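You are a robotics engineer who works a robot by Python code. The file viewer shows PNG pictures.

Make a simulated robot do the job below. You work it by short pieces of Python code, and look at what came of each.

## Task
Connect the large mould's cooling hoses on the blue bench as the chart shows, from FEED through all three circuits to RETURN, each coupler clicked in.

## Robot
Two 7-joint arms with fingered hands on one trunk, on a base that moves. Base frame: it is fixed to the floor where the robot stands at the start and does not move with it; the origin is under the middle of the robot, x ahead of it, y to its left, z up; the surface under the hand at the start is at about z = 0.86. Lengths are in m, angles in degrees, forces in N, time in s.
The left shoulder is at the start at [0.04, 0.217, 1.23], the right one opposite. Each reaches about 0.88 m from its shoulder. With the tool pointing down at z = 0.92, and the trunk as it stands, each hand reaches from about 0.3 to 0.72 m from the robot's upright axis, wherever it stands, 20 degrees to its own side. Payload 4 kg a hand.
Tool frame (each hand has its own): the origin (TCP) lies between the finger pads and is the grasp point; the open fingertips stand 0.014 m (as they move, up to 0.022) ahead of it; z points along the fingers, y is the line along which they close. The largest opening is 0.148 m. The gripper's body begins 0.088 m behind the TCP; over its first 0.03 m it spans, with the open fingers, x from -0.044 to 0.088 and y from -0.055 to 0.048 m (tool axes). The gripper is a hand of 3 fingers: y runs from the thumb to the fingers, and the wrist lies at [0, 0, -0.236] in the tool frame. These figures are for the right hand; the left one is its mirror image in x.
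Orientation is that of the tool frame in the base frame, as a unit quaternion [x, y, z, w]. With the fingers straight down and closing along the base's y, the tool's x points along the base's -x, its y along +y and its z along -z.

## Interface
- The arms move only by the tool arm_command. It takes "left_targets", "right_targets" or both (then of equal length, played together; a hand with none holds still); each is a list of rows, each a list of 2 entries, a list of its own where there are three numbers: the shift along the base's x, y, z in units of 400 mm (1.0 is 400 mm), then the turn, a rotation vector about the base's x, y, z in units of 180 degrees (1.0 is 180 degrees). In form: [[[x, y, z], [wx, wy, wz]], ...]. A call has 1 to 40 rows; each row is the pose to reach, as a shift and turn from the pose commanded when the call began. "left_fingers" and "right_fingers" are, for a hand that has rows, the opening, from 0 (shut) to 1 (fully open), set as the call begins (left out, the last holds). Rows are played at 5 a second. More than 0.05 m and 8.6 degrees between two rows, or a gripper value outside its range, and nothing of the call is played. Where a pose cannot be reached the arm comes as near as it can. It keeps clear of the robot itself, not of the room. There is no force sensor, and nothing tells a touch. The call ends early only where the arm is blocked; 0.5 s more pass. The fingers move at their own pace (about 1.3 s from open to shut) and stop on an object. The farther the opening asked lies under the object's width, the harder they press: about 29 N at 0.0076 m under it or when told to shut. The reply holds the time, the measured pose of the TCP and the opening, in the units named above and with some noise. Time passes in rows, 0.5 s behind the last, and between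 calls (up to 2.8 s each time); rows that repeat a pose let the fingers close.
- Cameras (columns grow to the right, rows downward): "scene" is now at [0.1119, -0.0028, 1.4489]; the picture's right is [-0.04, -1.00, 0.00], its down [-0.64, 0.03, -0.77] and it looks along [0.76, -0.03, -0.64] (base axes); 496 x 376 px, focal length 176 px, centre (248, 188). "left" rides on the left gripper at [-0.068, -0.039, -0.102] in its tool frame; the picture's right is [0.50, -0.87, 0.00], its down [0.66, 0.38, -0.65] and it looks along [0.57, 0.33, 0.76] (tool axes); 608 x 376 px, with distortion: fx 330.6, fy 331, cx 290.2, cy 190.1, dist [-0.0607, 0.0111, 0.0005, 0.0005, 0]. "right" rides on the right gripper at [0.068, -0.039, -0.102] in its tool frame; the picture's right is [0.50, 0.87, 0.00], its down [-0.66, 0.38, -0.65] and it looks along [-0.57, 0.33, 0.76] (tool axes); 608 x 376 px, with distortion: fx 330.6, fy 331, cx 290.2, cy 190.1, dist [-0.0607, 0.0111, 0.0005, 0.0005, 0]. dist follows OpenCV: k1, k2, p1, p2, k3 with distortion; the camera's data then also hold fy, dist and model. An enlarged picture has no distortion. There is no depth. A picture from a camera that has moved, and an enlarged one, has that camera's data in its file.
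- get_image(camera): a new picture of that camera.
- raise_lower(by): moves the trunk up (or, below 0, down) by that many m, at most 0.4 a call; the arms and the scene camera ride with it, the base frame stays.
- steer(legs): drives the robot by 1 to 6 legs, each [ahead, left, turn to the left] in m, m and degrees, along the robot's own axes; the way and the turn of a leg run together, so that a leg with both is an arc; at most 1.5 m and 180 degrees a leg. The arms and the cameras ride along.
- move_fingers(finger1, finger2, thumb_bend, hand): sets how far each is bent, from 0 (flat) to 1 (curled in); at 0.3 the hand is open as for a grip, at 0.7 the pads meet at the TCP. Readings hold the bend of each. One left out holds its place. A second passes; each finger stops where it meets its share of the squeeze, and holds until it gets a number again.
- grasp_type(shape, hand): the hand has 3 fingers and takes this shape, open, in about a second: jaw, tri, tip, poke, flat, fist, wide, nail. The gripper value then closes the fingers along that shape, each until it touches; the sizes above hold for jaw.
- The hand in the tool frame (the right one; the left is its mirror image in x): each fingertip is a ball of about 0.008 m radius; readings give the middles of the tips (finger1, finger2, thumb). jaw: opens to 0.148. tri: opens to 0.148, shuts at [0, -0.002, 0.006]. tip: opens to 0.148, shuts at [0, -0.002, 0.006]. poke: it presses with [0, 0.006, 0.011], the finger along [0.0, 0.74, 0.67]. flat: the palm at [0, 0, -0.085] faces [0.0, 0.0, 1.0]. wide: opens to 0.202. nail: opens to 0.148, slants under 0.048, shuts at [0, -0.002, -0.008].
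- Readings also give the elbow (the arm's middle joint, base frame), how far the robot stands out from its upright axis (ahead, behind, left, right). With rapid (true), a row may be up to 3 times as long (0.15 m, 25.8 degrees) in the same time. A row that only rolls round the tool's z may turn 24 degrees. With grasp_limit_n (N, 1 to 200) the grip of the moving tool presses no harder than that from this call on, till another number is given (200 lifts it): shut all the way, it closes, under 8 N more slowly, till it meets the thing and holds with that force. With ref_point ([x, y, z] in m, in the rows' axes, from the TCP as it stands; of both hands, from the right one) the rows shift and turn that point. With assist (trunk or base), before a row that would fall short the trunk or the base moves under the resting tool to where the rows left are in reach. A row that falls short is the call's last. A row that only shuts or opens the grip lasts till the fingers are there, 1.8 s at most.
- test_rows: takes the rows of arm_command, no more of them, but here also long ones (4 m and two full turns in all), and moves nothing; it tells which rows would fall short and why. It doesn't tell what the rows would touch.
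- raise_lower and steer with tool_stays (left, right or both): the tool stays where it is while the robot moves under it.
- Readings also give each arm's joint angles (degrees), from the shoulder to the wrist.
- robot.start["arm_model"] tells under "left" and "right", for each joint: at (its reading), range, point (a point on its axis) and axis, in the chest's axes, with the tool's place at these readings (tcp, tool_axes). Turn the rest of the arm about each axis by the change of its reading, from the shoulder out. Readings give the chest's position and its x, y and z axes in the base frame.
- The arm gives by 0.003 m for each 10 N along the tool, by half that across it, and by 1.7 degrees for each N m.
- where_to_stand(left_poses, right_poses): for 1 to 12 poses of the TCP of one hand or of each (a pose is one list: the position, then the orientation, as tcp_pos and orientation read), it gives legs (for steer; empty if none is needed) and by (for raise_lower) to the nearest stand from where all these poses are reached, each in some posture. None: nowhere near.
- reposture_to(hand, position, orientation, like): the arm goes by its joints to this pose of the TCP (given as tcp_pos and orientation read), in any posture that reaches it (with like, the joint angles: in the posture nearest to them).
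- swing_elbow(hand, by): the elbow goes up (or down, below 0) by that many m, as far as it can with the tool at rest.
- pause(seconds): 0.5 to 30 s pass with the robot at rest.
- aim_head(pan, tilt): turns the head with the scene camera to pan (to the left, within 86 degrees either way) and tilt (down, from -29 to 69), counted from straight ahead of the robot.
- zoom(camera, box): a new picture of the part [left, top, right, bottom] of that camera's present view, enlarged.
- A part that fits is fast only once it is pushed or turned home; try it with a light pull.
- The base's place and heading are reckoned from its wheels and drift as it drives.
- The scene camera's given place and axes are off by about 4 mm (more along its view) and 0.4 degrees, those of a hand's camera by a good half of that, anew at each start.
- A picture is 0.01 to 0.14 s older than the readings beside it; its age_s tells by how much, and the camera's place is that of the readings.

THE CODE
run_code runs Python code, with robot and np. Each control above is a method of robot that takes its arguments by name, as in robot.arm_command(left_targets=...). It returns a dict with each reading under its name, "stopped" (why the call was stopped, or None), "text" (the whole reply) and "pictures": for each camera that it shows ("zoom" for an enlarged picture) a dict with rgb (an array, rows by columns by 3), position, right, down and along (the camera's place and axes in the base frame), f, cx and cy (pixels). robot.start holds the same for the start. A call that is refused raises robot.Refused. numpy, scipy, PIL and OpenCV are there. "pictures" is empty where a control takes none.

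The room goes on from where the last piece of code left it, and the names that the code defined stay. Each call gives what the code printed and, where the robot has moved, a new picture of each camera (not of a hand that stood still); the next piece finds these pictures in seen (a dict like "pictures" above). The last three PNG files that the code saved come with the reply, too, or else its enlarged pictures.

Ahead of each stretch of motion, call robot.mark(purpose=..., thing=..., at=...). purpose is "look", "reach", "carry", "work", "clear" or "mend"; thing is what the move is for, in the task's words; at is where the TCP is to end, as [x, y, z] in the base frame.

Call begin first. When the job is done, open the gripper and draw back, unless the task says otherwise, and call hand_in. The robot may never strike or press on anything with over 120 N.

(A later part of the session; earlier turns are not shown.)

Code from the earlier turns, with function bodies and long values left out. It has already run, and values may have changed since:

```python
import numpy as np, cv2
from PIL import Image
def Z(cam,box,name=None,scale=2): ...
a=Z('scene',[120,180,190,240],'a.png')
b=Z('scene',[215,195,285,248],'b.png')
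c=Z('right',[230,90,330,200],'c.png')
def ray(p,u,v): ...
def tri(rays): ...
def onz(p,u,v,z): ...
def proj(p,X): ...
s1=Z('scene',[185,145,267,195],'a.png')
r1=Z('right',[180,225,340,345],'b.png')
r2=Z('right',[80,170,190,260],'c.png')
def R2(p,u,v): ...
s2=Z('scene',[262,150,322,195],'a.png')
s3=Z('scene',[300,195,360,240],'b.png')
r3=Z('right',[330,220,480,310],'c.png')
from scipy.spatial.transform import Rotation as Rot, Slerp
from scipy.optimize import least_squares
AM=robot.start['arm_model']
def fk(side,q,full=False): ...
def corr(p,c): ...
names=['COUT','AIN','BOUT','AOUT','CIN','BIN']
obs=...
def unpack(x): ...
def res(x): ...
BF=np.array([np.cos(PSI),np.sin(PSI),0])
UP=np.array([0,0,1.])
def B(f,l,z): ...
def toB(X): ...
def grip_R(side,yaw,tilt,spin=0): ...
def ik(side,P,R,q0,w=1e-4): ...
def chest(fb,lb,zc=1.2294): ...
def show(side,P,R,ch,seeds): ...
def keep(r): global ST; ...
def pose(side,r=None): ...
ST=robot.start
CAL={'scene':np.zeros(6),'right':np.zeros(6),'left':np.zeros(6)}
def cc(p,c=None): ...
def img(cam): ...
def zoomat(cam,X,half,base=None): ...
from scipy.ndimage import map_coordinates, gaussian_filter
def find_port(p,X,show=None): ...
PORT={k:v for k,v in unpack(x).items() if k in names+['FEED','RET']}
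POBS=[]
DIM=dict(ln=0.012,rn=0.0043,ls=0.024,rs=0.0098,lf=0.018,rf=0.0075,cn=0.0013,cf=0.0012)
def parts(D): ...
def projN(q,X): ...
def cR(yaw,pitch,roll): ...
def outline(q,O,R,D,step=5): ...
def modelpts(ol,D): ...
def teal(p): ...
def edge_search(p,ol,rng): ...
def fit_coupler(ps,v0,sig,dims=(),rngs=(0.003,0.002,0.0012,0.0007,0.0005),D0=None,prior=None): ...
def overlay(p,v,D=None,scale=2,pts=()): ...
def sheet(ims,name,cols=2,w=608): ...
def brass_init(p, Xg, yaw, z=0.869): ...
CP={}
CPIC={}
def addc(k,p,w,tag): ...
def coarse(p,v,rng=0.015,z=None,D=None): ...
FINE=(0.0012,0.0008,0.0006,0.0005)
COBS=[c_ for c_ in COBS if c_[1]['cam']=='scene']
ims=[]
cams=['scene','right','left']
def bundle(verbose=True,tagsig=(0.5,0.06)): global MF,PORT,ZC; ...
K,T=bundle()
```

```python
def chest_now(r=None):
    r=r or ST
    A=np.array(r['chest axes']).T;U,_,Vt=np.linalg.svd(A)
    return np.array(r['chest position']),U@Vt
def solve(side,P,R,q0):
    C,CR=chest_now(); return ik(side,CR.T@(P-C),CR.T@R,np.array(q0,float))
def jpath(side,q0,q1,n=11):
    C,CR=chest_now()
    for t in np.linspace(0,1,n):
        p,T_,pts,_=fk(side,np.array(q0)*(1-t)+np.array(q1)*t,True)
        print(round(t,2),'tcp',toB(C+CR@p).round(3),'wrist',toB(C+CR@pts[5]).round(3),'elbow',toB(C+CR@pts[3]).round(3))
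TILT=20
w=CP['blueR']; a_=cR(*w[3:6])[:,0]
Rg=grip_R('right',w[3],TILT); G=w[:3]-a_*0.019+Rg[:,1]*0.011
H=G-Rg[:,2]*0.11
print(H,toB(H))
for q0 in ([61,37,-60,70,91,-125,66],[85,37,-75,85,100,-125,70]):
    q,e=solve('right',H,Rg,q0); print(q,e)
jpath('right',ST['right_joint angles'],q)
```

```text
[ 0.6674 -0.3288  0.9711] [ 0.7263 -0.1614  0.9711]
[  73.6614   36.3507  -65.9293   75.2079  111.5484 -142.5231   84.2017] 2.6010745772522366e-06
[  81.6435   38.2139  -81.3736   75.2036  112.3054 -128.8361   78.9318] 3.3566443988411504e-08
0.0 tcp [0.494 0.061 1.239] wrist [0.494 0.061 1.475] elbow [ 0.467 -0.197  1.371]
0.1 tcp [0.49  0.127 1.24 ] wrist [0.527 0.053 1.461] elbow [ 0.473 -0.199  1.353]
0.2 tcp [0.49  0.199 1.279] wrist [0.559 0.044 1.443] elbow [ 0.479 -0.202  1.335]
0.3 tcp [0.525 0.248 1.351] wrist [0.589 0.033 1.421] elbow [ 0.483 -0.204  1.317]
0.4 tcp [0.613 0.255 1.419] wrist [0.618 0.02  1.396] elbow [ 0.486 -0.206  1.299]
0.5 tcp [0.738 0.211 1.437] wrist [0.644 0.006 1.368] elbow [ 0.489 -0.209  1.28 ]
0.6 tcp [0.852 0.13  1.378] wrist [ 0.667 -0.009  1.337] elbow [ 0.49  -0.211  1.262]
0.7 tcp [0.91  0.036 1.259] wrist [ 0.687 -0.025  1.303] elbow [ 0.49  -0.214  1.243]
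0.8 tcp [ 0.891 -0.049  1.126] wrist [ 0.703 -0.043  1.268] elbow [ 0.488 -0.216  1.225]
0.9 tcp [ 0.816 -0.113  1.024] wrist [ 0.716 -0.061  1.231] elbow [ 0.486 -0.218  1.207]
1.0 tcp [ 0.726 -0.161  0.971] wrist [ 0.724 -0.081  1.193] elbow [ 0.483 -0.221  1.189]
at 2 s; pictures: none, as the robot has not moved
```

```python
def pathpts(side,q0,q1,n=15):
    C,CR=chest_now(); return np.array([C+CR@fk(side,np.array(q0)*(1-t)+np.array(q1)*t)[0] for t in np.linspace(0,1,n)])
def dev(P):
    a_,b_=P[0],P[-1]; d=b_-a_; t=np.clip((P-a_)@d/(d@d+1e-12),0,1); return np.linalg.norm(P-a_-t[:,None]*d,axis=1).max(), min(a_[2],b_[2])-P[:,2].min()
qs=np.array(ST['right_joint angles'])
for hz in (0.11,0.18):
  for q0 in ([70,37,-60,70,91,-125,66],[90,40,-95,85,100,-110,70],[110,40,-125,85,110,-90,60],[120,30,-145,85,130,-70,40]):
    H=G-Rg[:,2]*hz; q,e=solve('right',H,Rg,q0); print(hz,q.round(),round(e,4),np.round(dev(pathpts('right',qs,q)),3))
from scipy.optimize import minimize
H=G-Rg[:,2]*0.11; qe,_=solve('right',H,Rg,[85,37,-85,85,100,-125,70])
rg=np.array(AM['right']['range'])
def cost(qv):
    P1=pathpts('right',qs,qv,9);P2=pathpts('right',qv,qe,9);P=np.vstack([P1,P2]); Pb=np.array([toB(p) for p in P])
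    L=np.linalg.norm(np.diff(P,axis=0),axis=1).sum()
    return L+0.001*(np.abs(qv-qs).max()+np.abs(qv-qe).max())+0.0005*(np.abs(qv-qs)+np.abs(qv-qe))[:4].sum()+20*sum(max(0,dev(p)[0]-0.15)**2*10 for p in (P1,P2))+100*(np.maximum(0,0.97-P[:,2])**2).sum()+100*(np.maximum(0,Pb[:,0]-0.76)**2).sum()
so=minimize(cost,(qs+qe)/2,method='Powell',bounds=list(zip(rg[:,0]+12,rg[:,1]-12)),options=dict(maxfev=1500))
qv=so.x; print(qv.round(),so.fun,dev(pathpts('right',qs,qv)),dev(pathpts('right',qv,qe)))
jpath('right',qs,qv,6);jpath('right',qv,qe,6)
```

```text
0.11 [  74.   37.  -67.   75.  112. -141.   84.] 0.0 [0.393 0.   ]
0.11 [  90.   38.  -98.   75.  115. -116.   74.] 0.0 [0.368 0.   ]
0.11 [ 104.   34. -124.   75.  121.  -95.   66.] 0.0 [0.349 0.   ]
0.11 [ 112.   27. -145.   75.  129.  -79.   57.] 0.0 [0.334 0.   ]
0.18 [  89.   36.  -82.   76.  125. -140.   88.] 0.0 [0.39 0.  ]
0.18 [  97.   36.  -97.   76.  124. -125.   81.] 0.0 [0.375 0.   ]
0.18 [ 109.   33. -121.   76.  128. -105.   71.] 0.0 [0.355 0.   ]
0.18 [ 119.   24. -145.   76.  137.  -85.   58.] 0.0 [0.338 0.   ]
[  84.   90. -106.  120.   16.    8.   77.] 1.1127683437529605 (np.float64(0.0625515680745916), np.float64(0.0)) (np.float64(0.0832793745787949), np.float64(0.011721356414344353))
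0.0 tcp [0.494 0.061 1.239] wrist [0.494 0.061 1.475] elbow [ 0.467 -0.197  1.371]
0.2 tcp [0.477 0.062 1.193] wrist [ 0.539 -0.008  1.41 ] elbow [ 0.443 -0.255  1.323]
0.4 tcp [0.469 0.079 1.183] wrist [ 0.557 -0.08   1.334] elbow [ 0.402 -0.305  1.28 ]
0.6 tcp [0.512 0.073 1.191] wrist [ 0.547 -0.151  1.256] elbow [ 0.346 -0.344  1.246]
0.8 tcp [0.59  0.004 1.159] wrist [ 0.508 -0.216  1.182] elbow [ 0.279 -0.37   1.224]
1.0 tcp [ 0.622 -0.133  1.054] wrist [ 0.443 -0.271  1.119] elbow [ 0.206 -0.382  1.218]
0.0 tcp [ 0.622 -0.133  1.054] wrist [ 0.443 -0.271  1.119] elbow [ 0.206 -0.382  1.218]
0.2 tcp [ 0.713 -0.19   1.025] wrist [ 0.511 -0.255  1.129] elbow [ 0.272 -0.372  1.213]
0.4 tcp [ 0.759 -0.227  0.994] wrist [ 0.576 -0.226  1.143] elbow [ 0.334 -0.349  1.208]
0.6 tcp [ 0.767 -0.231  0.969] wrist [ 0.635 -0.186  1.159] elbow [ 0.391 -0.316  1.203]
0.8 tcp [ 0.749 -0.205  0.959] wrist [ 0.685 -0.137  1.176] elbow [ 0.441 -0.273  1.2  ]
1.0 tcp [ 0.726 -0.161  0.971] wrist [ 0.724 -0.081  1.193] elbow [ 0.483 -0.222  1.197]
at 2 s; pictures: none, as the robot has not moved
```

```python
def plan_via(side,qs,qe,j6=-18,zmin=0.98,fmax=0.76):
    rg=np.array(AM[side]['range'])
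    def full(u): return np.r_[u[:5],j6,u[5]]
    def cost(u):
        qv=full(u);P1=pathpts(side,qs,qv,9);P2=pathpts(side,qv,qe,9);P=np.vstack([P1,P2])
        L=np.linalg.norm(np.diff(P,axis=0),axis=1).sum()
        return L+0.001*(np.abs(qv-qs).max()+np.abs(qv-qe).max())+0.001*(np.abs(qv-qs)+np.abs(qv-qe)).sum()+200*sum(max(0,dev(p)[0]-0.13)**2 for p in (P1,P2))+200*(np.maximum(0,zmin-P[:,2])**2).sum()+200*(np.maximum(0,P@BF-fmax)**2).sum()
    ix=[0,1,2,3,4,6]
    so=minimize(cost,((qs+qe)/2)[ix],method='Powell',bounds=list(zip(rg[ix,0]+12,rg[ix,1]-12)),options=dict(maxfev=1500))
    return full(so.x)
H=G-Rg[:,2]*0.125; qe,_=solve('right',H,Rg,[85,37,-85,85,100,-125,70])
qv=plan_via('right',qs,qe); print(qv.round(),qe.round(),dev(pathpts('right',qs,qv)),dev(pathpts('right',qv,qe)))
jpath('right',qs,qv,6);jpath('right',qv,qe,6)
```

```text
[  86.   80. -103.  129.   25.  -18.   81.] [  86.   38.  -87.   76.  115. -126.   79.] (np.float64(0.08146338402441285), np.float64(0.0)) (np.float64(0.044364356676261915), np.float64(0.00824574254108068))
0.0 tcp [0.494 0.061 1.239] wrist [0.494 0.061 1.475] elbow [ 0.467 -0.197  1.371]
0.2 tcp [0.472 0.084 1.197] wrist [0.528 0.009 1.413] elbow [ 0.449 -0.246  1.328]
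0.4 tcp [0.459 0.123 1.202] wrist [ 0.542 -0.045  1.345] elbow [ 0.419 -0.289  1.289]
0.6 tcp [0.509 0.132 1.227] wrist [ 0.537 -0.097  1.275] elbow [ 0.377 -0.325  1.255]
0.8 tcp [0.605 0.071 1.196] wrist [ 0.511 -0.145  1.209] elbow [ 0.326 -0.353  1.231]
1.0 tcp [ 0.647 -0.059  1.071] wrist [ 0.466 -0.187  1.152] elbow [ 0.268 -0.373  1.217]
0.0 tcp [ 0.647 -0.059  1.071] wrist [ 0.466 -0.187  1.152] elbow [ 0.268 -0.373  1.217]
0.2 tcp [ 0.721 -0.119  1.036] wrist [ 0.528 -0.178  1.158] elbow [ 0.32  -0.356  1.215]
0.4 tcp [ 0.756 -0.165  1.005] wrist [ 0.585 -0.161  1.168] elbow [ 0.368 -0.331  1.213]
0.6 tcp [ 0.76  -0.185  0.984] wrist [ 0.638 -0.138  1.18 ] elbow [ 0.413 -0.3    1.212]
0.8 tcp [ 0.745 -0.18   0.977] wrist [ 0.685 -0.109  1.194] elbow [ 0.452 -0.263  1.211]
1.0 tcp [ 0.726 -0.156  0.985] wrist [ 0.724 -0.076  1.207] elbow [ 0.485 -0.22   1.21 ]
at 2 s; pictures: none, as the robot has not moved
```

```python
def quat(R): return Rot.from_matrix(R).as_quat().tolist()
def orth(T):
    U,_,Vt=np.linalg.svd(T); return U@Vt
def go_joints(side,q):
    C,CR=chest_now(); p,T_=fk(side,q)
    return keep(robot.reposture_to(hand=side,position=(C+CR@p).tolist(),orientation=quat(orth(CR@T_)),like=[float(t) for t in q]))
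def brief(side,r=None):
    r=r or ST
    print('t',r['time_s'],'stopped',r['stopped'],'tcp',r[side+'_tcp_pos'],'B',toB(np.array(r[side+'_tcp_pos'])),'q',r[side+'_joint angles'],'w',r[side+'_gripper_width'],'bend',r[side+'_bend'],'tips',r[side+'_fingertips'],'chest',r['chest position'])
robot.mark(purpose='reach',thing='blue hose, coupler for FEED',at=G.tolist())
r=go_joints('right',qv); brief('right')
if r['stopped'] is None and r['right_joint angles'][5]<0:
    r=keep(robot.reposture_to(hand='right',position=H.tolist(),orientation=quat(Rg),like=qe.tolist())); brief('right')
    r=keep(robot.move_fingers(finger1=0.67,finger2=0.67,thumb_bend=0.54,hand='right')); print(r['text'])
```

```text
t 7.4 stopped None tcp [0.6143, -0.2097, 1.0713] B [ 0.6465 -0.0582  1.0713] q [81.7, 80.6, -97.7, 129.6, 26.4, -19.1, 79.7] w 0.1481 bend [0.3, 0.3, 0.3] tips [[0.0707, 0.0409, 0.0056], [-0.0708, 0.0409, 0.0061], [-0.0001, -0.0821, 0.0055]] chest [0.1868, 0.1574, 1.2285]
t 11.3 stopped None tcp [0.6686, -0.3228, 0.9854] B [ 0.726  -0.1553  0.9854] q [88.6, 38.6, -91.0, 77.2, 116.4, -123.9, 79.3] w 0.1481 bend [0.3, 0.3, 0.3] tips [[0.0707, 0.0409, 0.0056], [-0.0708, 0.0409, 0.0061], [-0.0001, -0.0821, 0.0055]] chest [0.1888, 0.1572, 1.2265]
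time_s: 12.8
left_tcp_pos: [0.6196, 0.2783, 1.2169]
left_orientation: [0.12, 0.993, -0.001, -0.001]
left_gripper_width: 0.148
left_shape: jaw
left_bend: [0.3, 0.3, 0.3]
left_fingertips: [[-0.0708, 0.0412, 0.0063], [0.0705, 0.0404, 0.0055], [-0.0005, -0.0812, 0.0055]]
left_joint angles: [120.0, 46.5, -85.8, 111.7, -109.7, 133.5, -69.1]
left_elbow: [0.5613, 0.539, 1.3664]
right_tcp_pos: [0.6684, -0.3231, 0.9852]
right_orientation: [0.768, 0.616, -0.136, 0.108]
right_gripper_width: 0.0327
right_shape: fingers
right_bend: [0.66, 0.66, 0.54]
right_fingertips: [[0.0123, 0.0068, 0.0065], [-0.013, 0.0067, 0.0063], [-0.0005, -0.0395, 0.0057]]
right_joint angles: [88.6, 38.7, -91.0, 77.3, 116.4, -123.9, 79.3]
right_elbow: [0.4147, -0.3337, 1.2196]
trunk travel left (down, up): [-0.4, 0.106]
robot x, y, heading: [0.1796, 0.1541, -14.0]
stands out: [0.637, 0.276, 0.527, 0.49]
chest position: [0.1888, 0.1571, 1.2265]
chest axes: [[0.9707, -0.2404, -0.0046], [0.2404, 0.9707, 0.0], [0.0045, -0.0011, 1.0]]
head pan, tilt: [-2.3, 39.8]
at 13 s; pictures: scene, right
```

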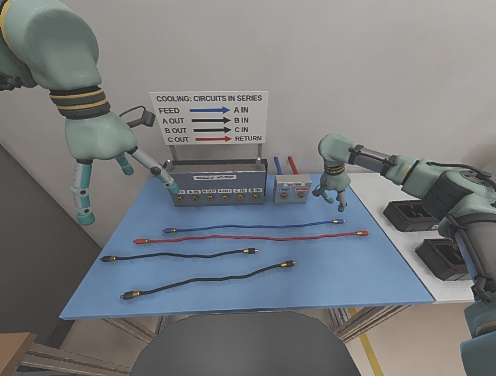

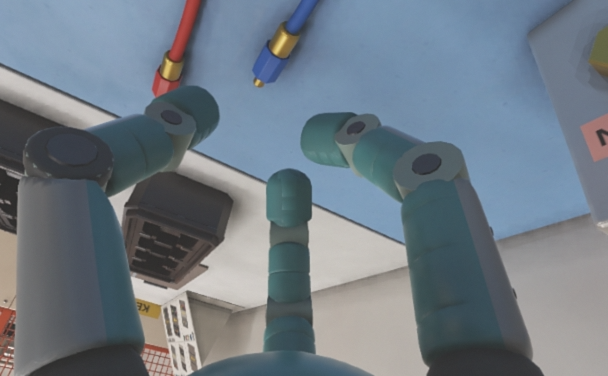

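```python
base=img('right'); w=CP['blueR']
ims=[]
for k in ('blueR',):
    p=zoomat('right',CP[k][:3]-cR(*CP[k][3:6])[:,0]*0.015,0.032,base)
    v0=coarse(p,CP[k],rng=0.008,z=ZC); w,info=fit_coupler([p],v0,[0.01,0.01,0.01,10,0.01,0.5],rngs=FINE)
    print(k,CP[k],w,info); ims.append(overlay(p,w)); addc(k,p,w,'v2')
Image.fromarray(ims[0]).save('a.png')
P,R=pose('right')
ps=zoomat('scene',P-R[:,2]*0.06,0.10); Image.fromarray(overlay(ps,None,pts=[P]+[P+R@np.array(t) for t in ST['right_fingertips']])).save('b.png')
pz=Z('right',[100,60,500,308]); pz['cam']='right'
Image.fromarray(overlay(pz,None,pts=[P]+[P+R@np.array(t) for t in ST['right_fingertips']])).save('c.png')
def hub(u,v,az,off):
    o,d=ray(cc(base),u,v); o=R.T@(o-P); d=R.T@d; e=np.array([np.cos(np.radians(az)),np.sin(np.radians(az)),0]); n=np.cross(UP,e)
    if n@o<0: n=-n
    X=o+d*(off-n@o)/(n@d); return round(X@e,4),round(X[2],4)
print('f1 PIP',hub(426,164,30,0.0075),'DIP',hub(356,128,30,0.006))
print('th PIP',hub(68,148,-90,0.009),'DIP',hub(171,117,-90,0.006))
```

```text
blueR [   0.6446   -0.3818    0.8677 -102.2857    0.        0.    ] [   0.6463   -0.3848    0.8663 -102.2577    0.       -0.1406] {'n': 222, 'med': 0.37825670331564415, 'inl': 0.9819819819819819, 'sd': array([0.0001, 0.0004, 0.0005, 0.1259, 0.01  , 0.4576]), 'D': {'ln': 0.012, 'rn': 0.00425, 'ls': 0.024, 'rs': 0.00985, 'lf': 0.018, 'rf': 0.0074, 'cn': 0.0013, 'cf': 0.0012}}
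f1 PIP (np.float64(0.045), np.float64(-0.0353)) DIP (np.float64(0.0307), np.float64(-0.0031))
th PIP (np.float64(0.0615), np.float64(-0.0412)) DIP (np.float64(0.0458), np.float64(-0.0084))
at 13 s; pictures: a.png, b.png, c.png
```

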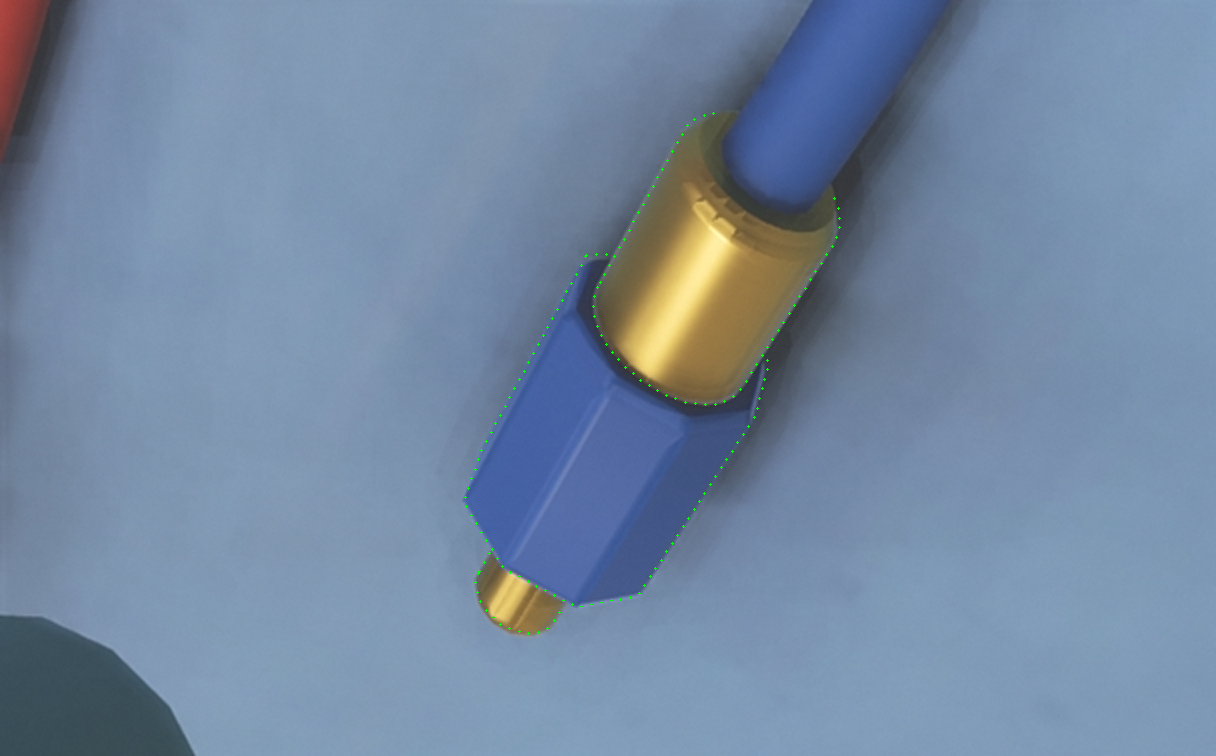

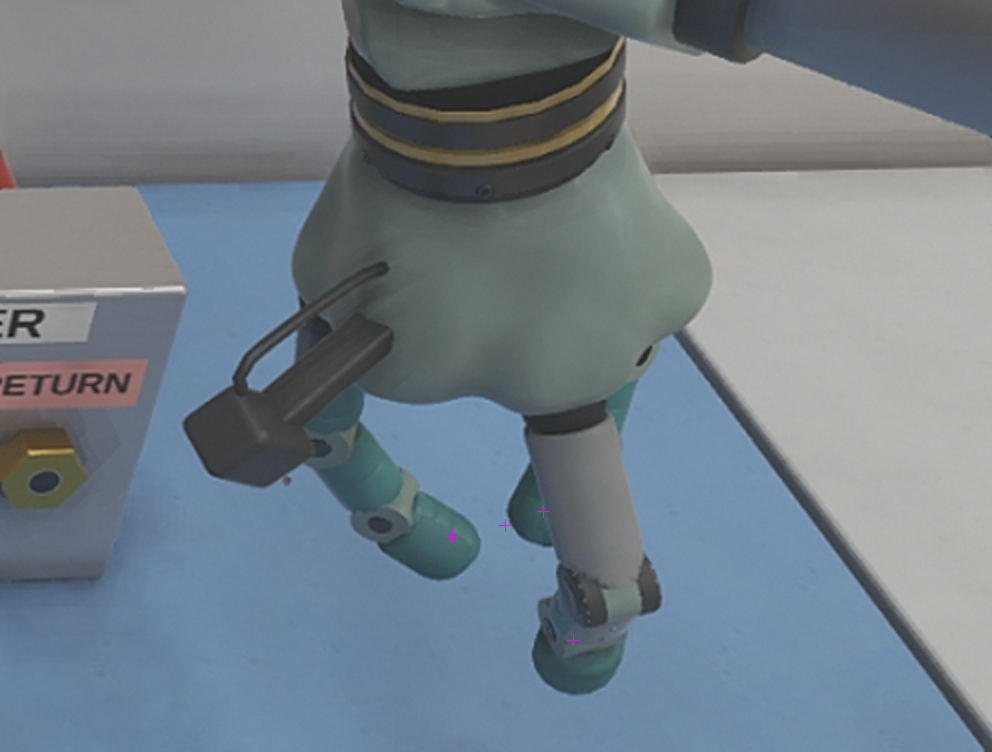

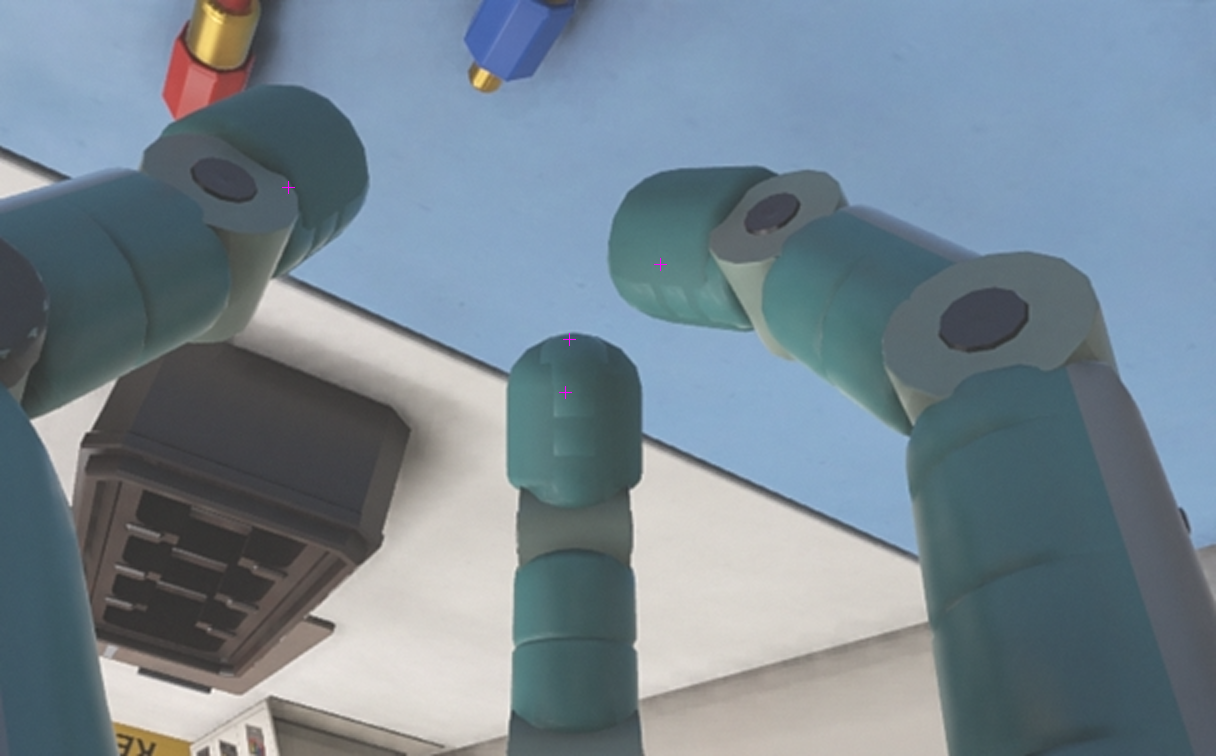

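```python
p=zoomat('right',CP['redR'][:3]-cR(*CP['redR'][3:6])[:,0]*0.03,0.032,base)
K,T=bundle()
for k in K: CP[k]=np.r_[K[k][:2],ZC,K[k][2],0,0]
print(CP['blueR'],{t:v.round(2) for t,v in T.items()})
NF=np.array([np.cos(np.radians(MF)),np.sin(np.radians(MF)),0])
def onplane(p,u,v,P0,n):
    o,d=ray(cc(p),u,v); return o+d*((P0-o)@n)/(d@n)
for fr,re,pp,k in (((750,487),(731,510),r2,'FEED'),((692,454),(666,478),r2,'FEED'),((420,317),(404,344),r2,'RET'),((290,206),(274,222),r1,'BIN')):
    X=onplane(pp,fr[0]/2,fr[1]/2,PORT[k],NF); Y,e=tri([(X,NF),ray(cc(pp),re[0]/2,re[1]/2)]); print(k,(Y-X)@NF,e,np.linalg.norm(X-PORT[k]))
pp=[o for o in POBS if o[0]=='CIN' and o[1]['cam']=='right' and o[3]=='v1'][0][1]
NL=np.cross(UP,NF)
hexp=[PORT['CIN']+0.015*(np.cos(t)*NL+np.sin(t)*UP)+NF*d for t in np.arange(6)*np.pi/3 for d in (0,0.012)]
Image.fromarray(overlay(pp,None,pts=hexp)).save('a.png')
```

```text
scene [ 1.3158 -1.2791  6.0612  0.2633 -0.1667 -0.1981] +- [1.29 1.8  1.37 0.13 0.12 0.11]
right [-0.6066 -0.1218 -1.4458  0.0075 -0.1137  0.2234] +- [1.07 1.33 1.12 0.12 0.12 0.12]
left [ 0.4645  0.2669  0.043   0.0282  0.0633 -0.1128] +- [1.43 1.5  1.99 0.18 0.18 0.14]
f0,l0,zp,yaw,dl,lf,lr,zc,f1 [ 0.8209  0.4678  0.9189 -0.2409  0.0658  0.0123 -0.0635  0.8678  0.821 ] -13.802070064575473 
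 sd [0.0009 0.0018 0.0018 0.0026 0.0001 0.0016 0.0016 0.0017 0.0009] 0.14710873063784505 base [-0.3997  0.3466  0.016 ] rms 0.2732807996674415 1.0101924026721927
[   0.6452   -0.3837    0.8678 -102.2879    0.        0.    ] {('v0', 'right'): array([-0.05, -0.1 ,  0.04,  0.  , -0.01,  0.03]), ('v0', 'scene'): array([-0.06,  0.01,  0.04, -0.01, -0.01, -0.03]), ('v1', 'left'): array([ 0.04,  0.02,  0.  ,  0.  ,  0.  , -0.01]), ('v1', 'right'): array([ 0.04,  0.12,  0.  , -0.01,  0.  , -0.01]), ('v1', 'scene'): array([ 0.1 , -0.05,  0.01,  0.01,  0.01,  0.02]), ('v2', 'right'): array([-0.03, -0.03, -0.07,  0.  , -0.  , -0.  ])}
FEED 0.009627367558851083 [0.00028401063066198944, 0.000284010630662075] 0.01558770534731412
FEED 0.01124123235099909 [0.00024325534527348114, 0.00024325534527345623] 0.014666559891942842
RET 0.009848212283900223 [0.0004678561357341094, 0.00046785613573428536] 0.01541785428046151
BIN 0.010036676509270736 [0.000420009337890109, 0.00042000933789000617] 0.015057933221103062
at 13 s; pictures: a.png
```

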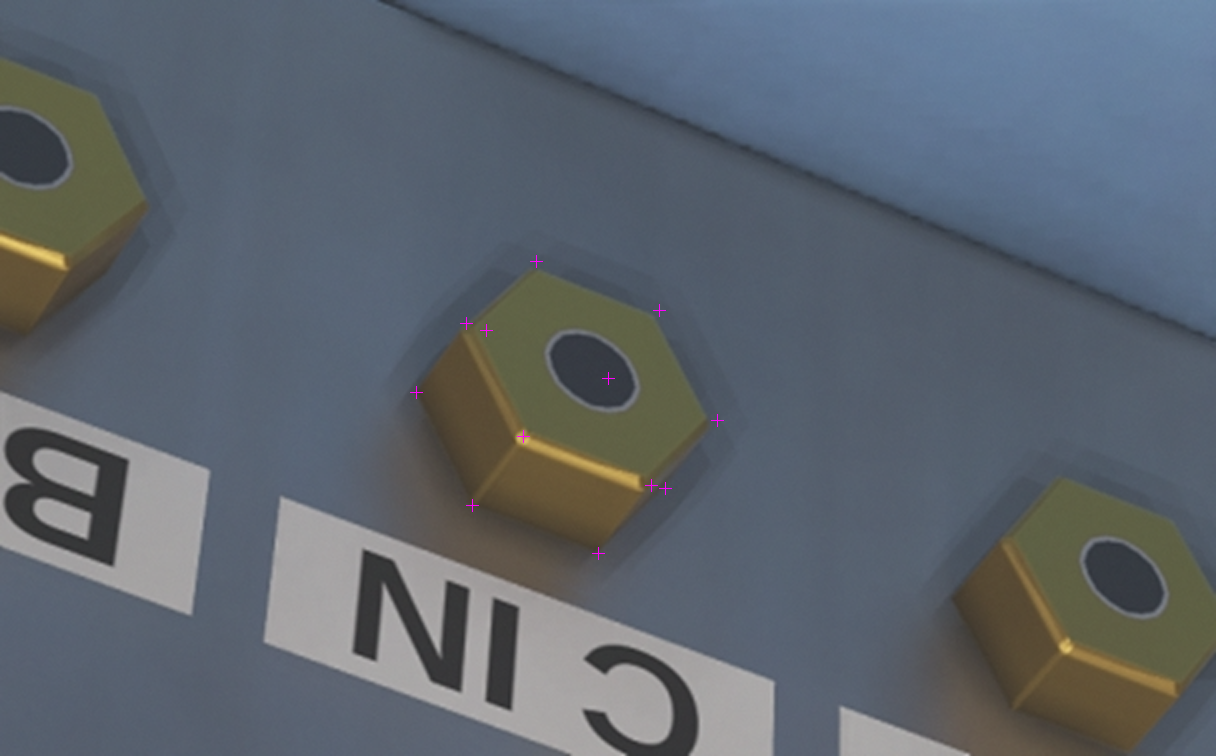

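```python
CMD={'right':(H.copy(),Rg.copy()),'left':pose('left')}
def rows_for(side,wps,v=0.035,wv=7.0,ease=True,hold=0,n=None):
    P0,R0=CMD[side]; Ps=[P0]+[np.array(w[0],float) for w in wps]; Rs=[R0]+[w[1] for w in wps]
    seg=[max(np.linalg.norm(Ps[i+1]-Ps[i])/(wps[i][2] if len(wps[i])>2 else v),np.degrees(Rot.from_matrix(Rs[i+1]@Rs[i].T).magnitude())/wv,1e-6) for i in range(len(wps))]
    cum=np.r_[0,np.cumsum(seg)]; L=cum[-1]
    if n is None: n=int(np.ceil(L+(1 if ease and L>2 else 0)))
    n=max(n,1)
    wts=np.ones(n)
    if ease and n>3: wts[0]=wts[-1]=0.5
    s=np.cumsum(wts)/wts.sum()*L; sl=Slerp(cum,Rot.from_matrix(np.array(Rs))); out=[]
    for t in np.clip(s,0,L):
        p=np.array([np.interp(t,cum,[q[i] for q in Ps]) for i in range(3)]); R=sl(t).as_matrix()
        out.append([((p-P0)/0.4).tolist(),(Rot.from_matrix(R@R0.T).as_rotvec()/np.pi).tolist()])
    return out+[out[-1]]*hold
def test(side,wps,**k):
    rows=rows_for(side,wps,**k); r=robot.test_rows(**{side+'_targets':rows}); print(len(rows),'rows:',r['text'][:700]); return r
def move(side,wps,extra={},**k):
    rows=rows_for(side,wps,**k)
    r=keep(robot.arm_command(**{side+'_targets':rows},**extra)); CMD[side]=(np.array(wps[-1][0],float),wps[-1][1])
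    P,R=pose(side); print(side,len(rows),'rows; t',r['time_s'],'stopped',r['stopped'],'| off mm (f,l,z)',(toB(P-CMD[side][0])*1e3).round(1),'deg',np.degrees(Rot.from_matrix(R@CMD[side][1].T).as_rotvec()).round(2),'q',r[side+'_joint angles'],'bend',r[side+'_bend'])
    return r
TILT=27
def grasp_pose(side,w,lat=0.0150,back=0.0208,dz=0.0088):
    a_=np.array([np.cos(np.radians(w[3])),np.sin(np.radians(w[3])),0]); R=grip_R(side,w[3],TILT)
    return np.r_[w[:2],ZC]-a_*back+R[:,1]*lat+UP*dz,R
G,Rg=grasp_pose('right',CP['blueR']); print(G)
wps=[(G+UP*0.035,Rg),(G,Rg,0.012)]
test('right',wps)
robot.mark(purpose='reach',thing='blue hose, coupler for FEED',at=G.tolist())
r=move('right',wps,hold=1); brief('right')
```

```text
[ 0.6642 -0.3666  0.8766]
7 rows: every row is in reach
right fingertips at the last pose, as now bent (base frame): [[0.673, -0.359, 0.865], [0.668, -0.382, 0.877], [0.626, -0.361, 0.871]]
right 8 rows; t 15.1 stopped None | off mm (f,l,z) [-0.6 -1.2  0.9] deg [ 0.07 -0.26 -0.26] q [74.9, 36.5, -88.5, 68.5, 95.6, -113.4, 70.4] bend [0.68, 0.67, 0.54]
t 15.1 stopped None tcp [0.6634, -0.3676, 0.8775] B [ 0.7316 -0.2     0.8775] q [74.9, 36.5, -88.5, 68.5, 95.6, -113.4, 70.4] w 0.0304 bend [0.68, 0.67, 0.54] tips [[0.0102, 0.0065, 0.005], [-0.0124, 0.0067, 0.0057], [0.0006, -0.0383, 0.0062]] chest [0.1889, 0.1582, 1.2312]
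at 15 s; pictures: scene, right
```

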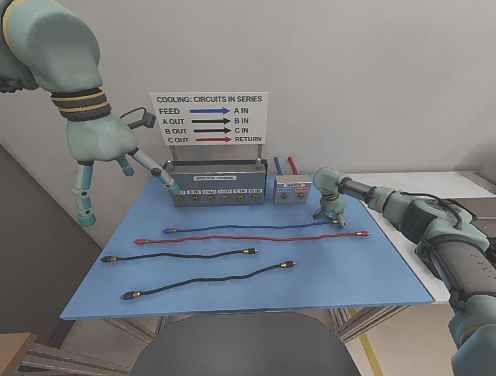

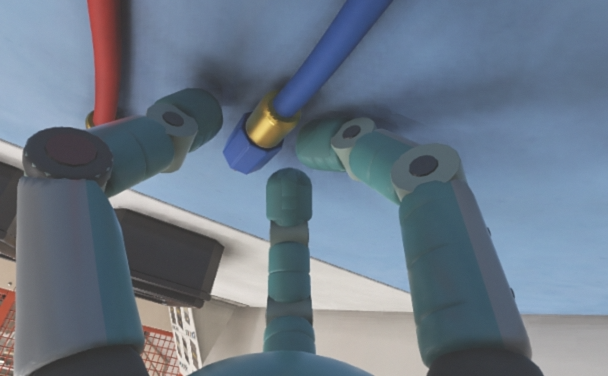

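```python
w=CP['blueR']; mid=w[:3]-cR(*w[3:6])[:,0]*0.02
p=zoomat('right',mid,0.024); ps=zoomat('scene',mid,0.04)
v0=coarse(p,w,rng=0.004); w1,info=fit_coupler([p],v0,[0.01,0.01,0.01,10,0.01,0.5],rngs=FINE)
print(w,w1,info)
P,R=pose('right'); tips=[P+R@np.array(t) for t in ST['right_fingertips']]
Rc=cR(*w1[3:6]); print('tips in coupler frame',[(Rc.T@(t-w1[:3])*1e3).round(1) for t in tips])
Image.fromarray(overlay(p,w1,pts=tips)).save('a.png'); Image.fromarray(overlay(ps,w1,pts=tips)).save('b.png')
```

```text
[   0.6452   -0.3837    0.8678 -102.2879    0.        0.    ] [   0.6435   -0.3832    0.8675 -102.0614   -0.0001   -0.0082] {'n': 182, 'med': 0.3710573563237166, 'inl': 0.9560439560439561, 'sd': array([0.0001, 0.0003, 0.0002, 0.1135, 0.01  , 0.454 ]), 'D': {'ln': 0.012, 'rn': 0.00425, 'ls': 0.024, 'rs': 0.00985, 'lf': 0.018, 'rf': 0.0074, 'cn': 0.0013, 'cf': 0.0012}}
tips in coupler frame [array([-26.2,  22.8,   1. ]), array([-5.7, 22.8, 10.6]), array([-17.4, -22.1,   4. ])]
at 15 s; pictures: a.png, b.png
```

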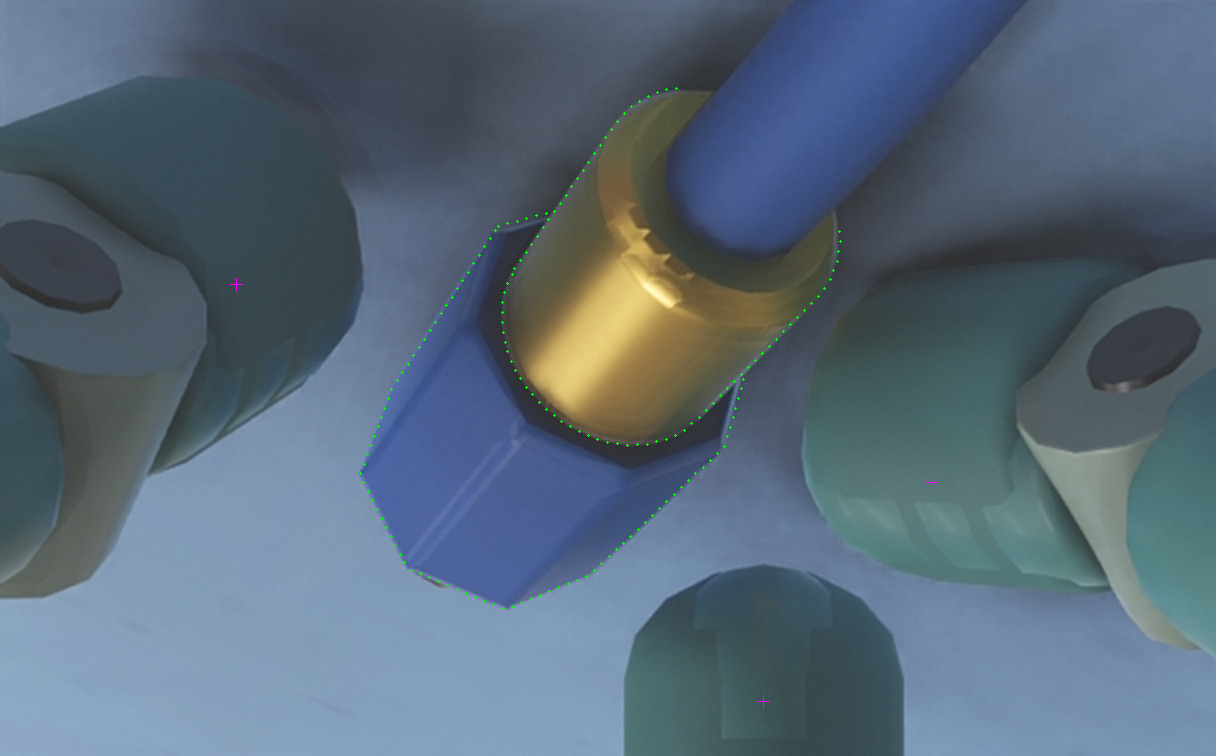

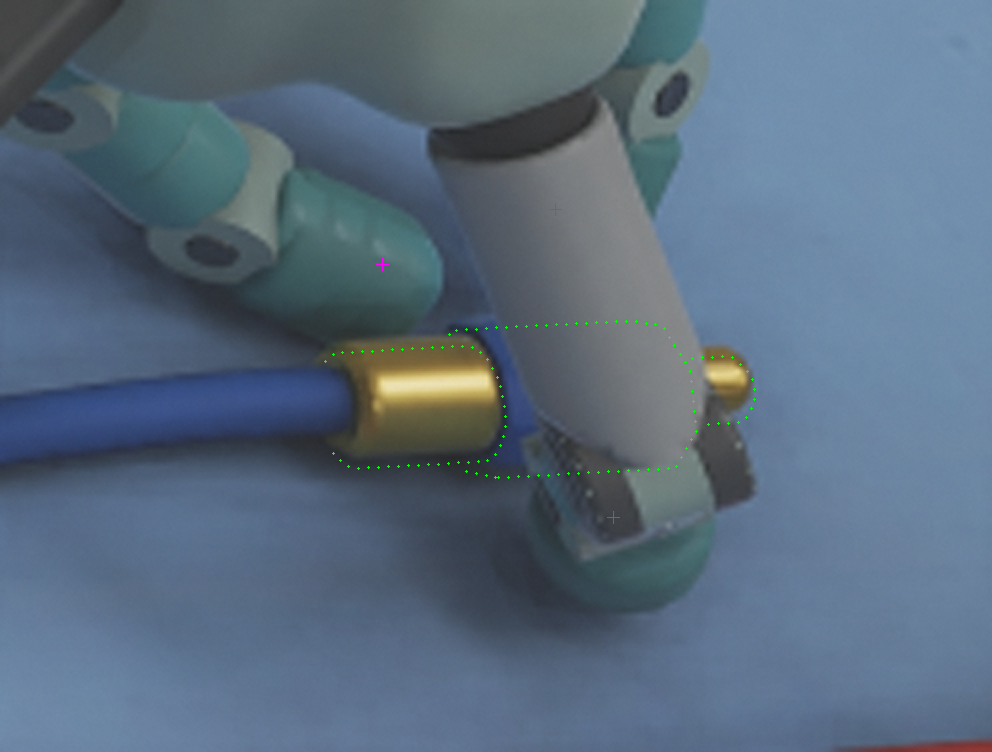

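```python
robot.mark(purpose='reach',thing='blue hose, coupler for FEED',at=G.tolist())
r=keep(robot.move_fingers(finger1=0.70,finger2=0.70,thumb_bend=0.70,hand='right')); brief('right')
def vec2(O,Rc):
    e=Rot.from_matrix(Rc).as_euler('ZYX',degrees=True); return np.r_[O,e[0],-e[1],e[2]]
def tipsc(side,w):
    P,R=pose(side); Rc=cR(*w[3:6]); return [(Rc.T@(P+R@np.array(t)-w[:3])*1e3).round(1) for t in ST[side+'_fingertips']]
P,R=pose('right'); w0=w1.copy(); w0[:3]+=R[:,1]*0.004
p=zoomat('right',mid,0.024); p['mask']=cv2.dilate(teal(p).astype(np.uint8),np.ones((7,7)))>0
v0=coarse(p,w0,rng=0.004); w2,info=fit_coupler([p],v0,[0.01,0.01,0.01,10,10,15],rngs=(0.002,)+FINE)
print(w1,w2,info,tipsc('right',w2))
Image.fromarray(overlay(p,w2)).save('a.png'); ps=zoomat('scene',mid,0.04); Image.fromarray(overlay(ps,w2)).save('b.png')
```

```text
t 16.6 stopped None tcp [0.664, -0.3677, 0.8795] B [ 0.7322 -0.2     0.8795] q [75.1, 36.3, -88.5, 68.1, 96.0, -113.9, 70.3] w 0.0139 bend [0.67, 0.69, 0.68] tips [[0.0134, 0.0037, 0.0062], [-0.0063, 0.0067, 0.0059], [0.0003, -0.021, 0.0121]] chest [0.1889, 0.1586, 1.2312]
[   0.6435   -0.3832    0.8675 -102.0614   -0.0001   -0.0082] [  0.6537  -0.3846   0.8687 -99.6553  -0.7756  -2.137 ] {'n': 74, 'med': 0.4090631495076525, 'inl': 0.8243243243243243, 'sd': array([0.0001, 0.0014, 0.0006, 0.2427, 0.5627, 1.6075]), 'D': {'ln': 0.012, 'rn': 0.00425, 'ls': 0.024, 'rs': 0.00985, 'lf': 0.018, 'rf': 0.0074, 'cn': 0.0013, 'cf': 0.0012}} [array([-27.3,  11.5,  -0.8]), array([-9.9, 13.3,  8.7]), array([-14.2, -13.9,  -0.8])]
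at 17 s; pictures: scene, right, a.png, b.png
```

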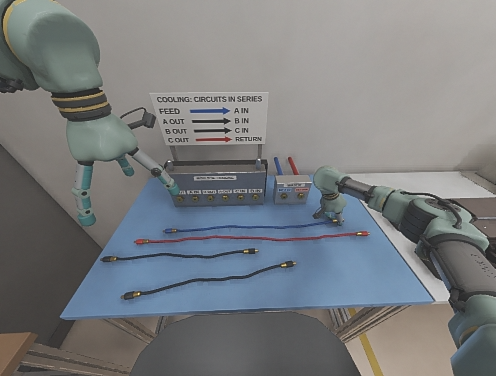

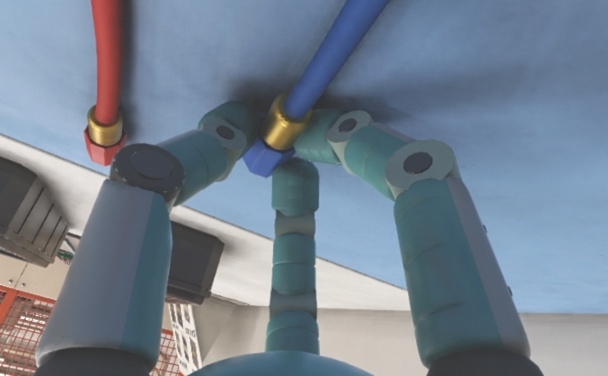

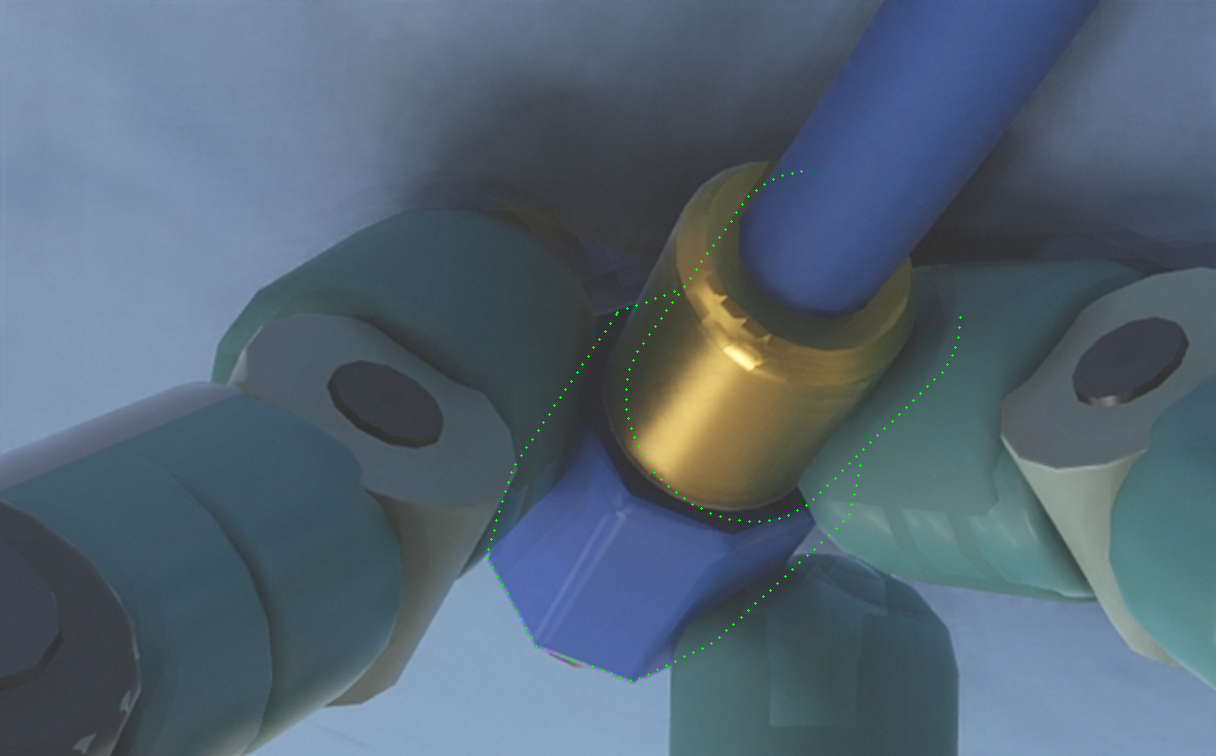

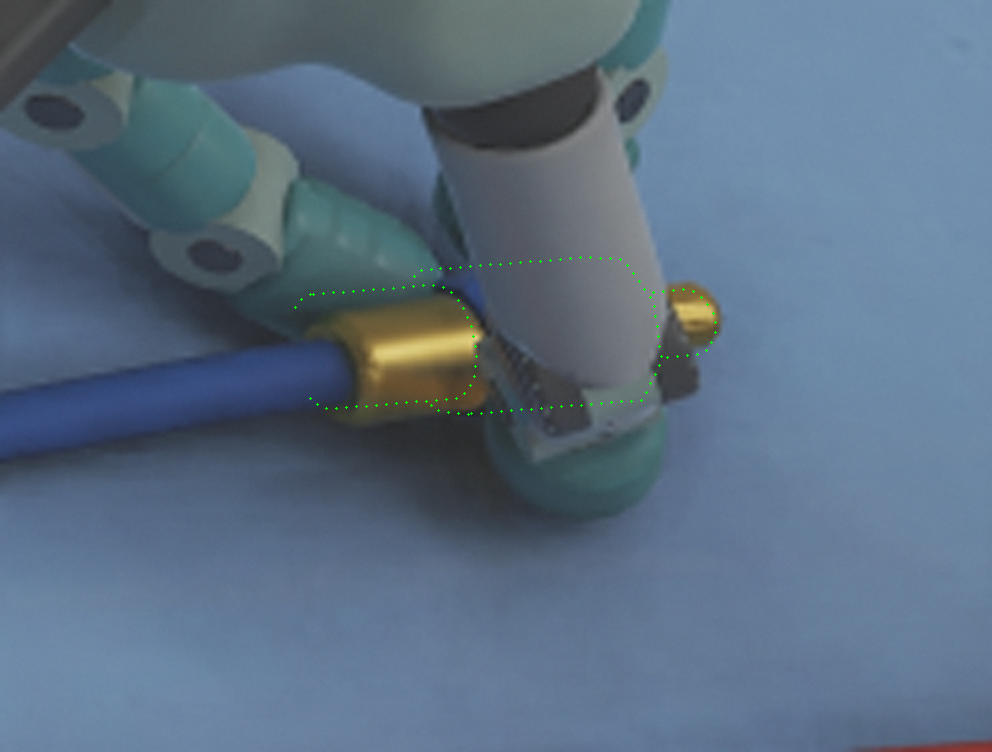

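```python
pre=PORT['FEED']-NF*0.07
robot.mark(purpose='carry',thing='blue hose, coupler for FEED',at=pre.tolist())
r=move('right',[(G+UP*0.022,Rg,0.008)]); brief('right')
P,R=pose('right'); mid=P+R@np.array([0,-0.008,0.008])
p=zoomat('right',mid,0.026); ps=zoomat('scene',mid,0.04)
m=teal(p); im=p['rgb'].copy(); im[m]=im[m]//2+np.array([100,0,0],np.uint8)
Image.fromarray(overlay(p,None)).save('a.png'); Image.fromarray(overlay(ps,None)).save('b.png'); Image.fromarray(im).save('c.png')
```

```text
right 4 rows; t 18.1 stopped None | off mm (f,l,z) [ 0.4 -0.9  0.9] deg [ 0.26 -0.11 -0.21] q [77.0, 37.2, -88.5, 70.0, 98.6, -116.5, 71.8] bend [0.65, 0.68, 0.69]
t 18.1 stopped None tcp [0.6644, -0.3675, 0.8995] B [ 0.7325 -0.1997  0.8995] q [77.0, 37.2, -88.5, 70.0, 98.6, -116.5, 71.8] w 0.0148 bend [0.65, 0.68, 0.69] tips [[0.0155, 0.0042, 0.0072], [-0.0105, 0.0037, 0.0069], [0.0003, -0.021, 0.0121]] chest [0.1893, 0.158, 1.2312]
at 18 s; pictures: scene, right, a.png, b.png, c.png
```

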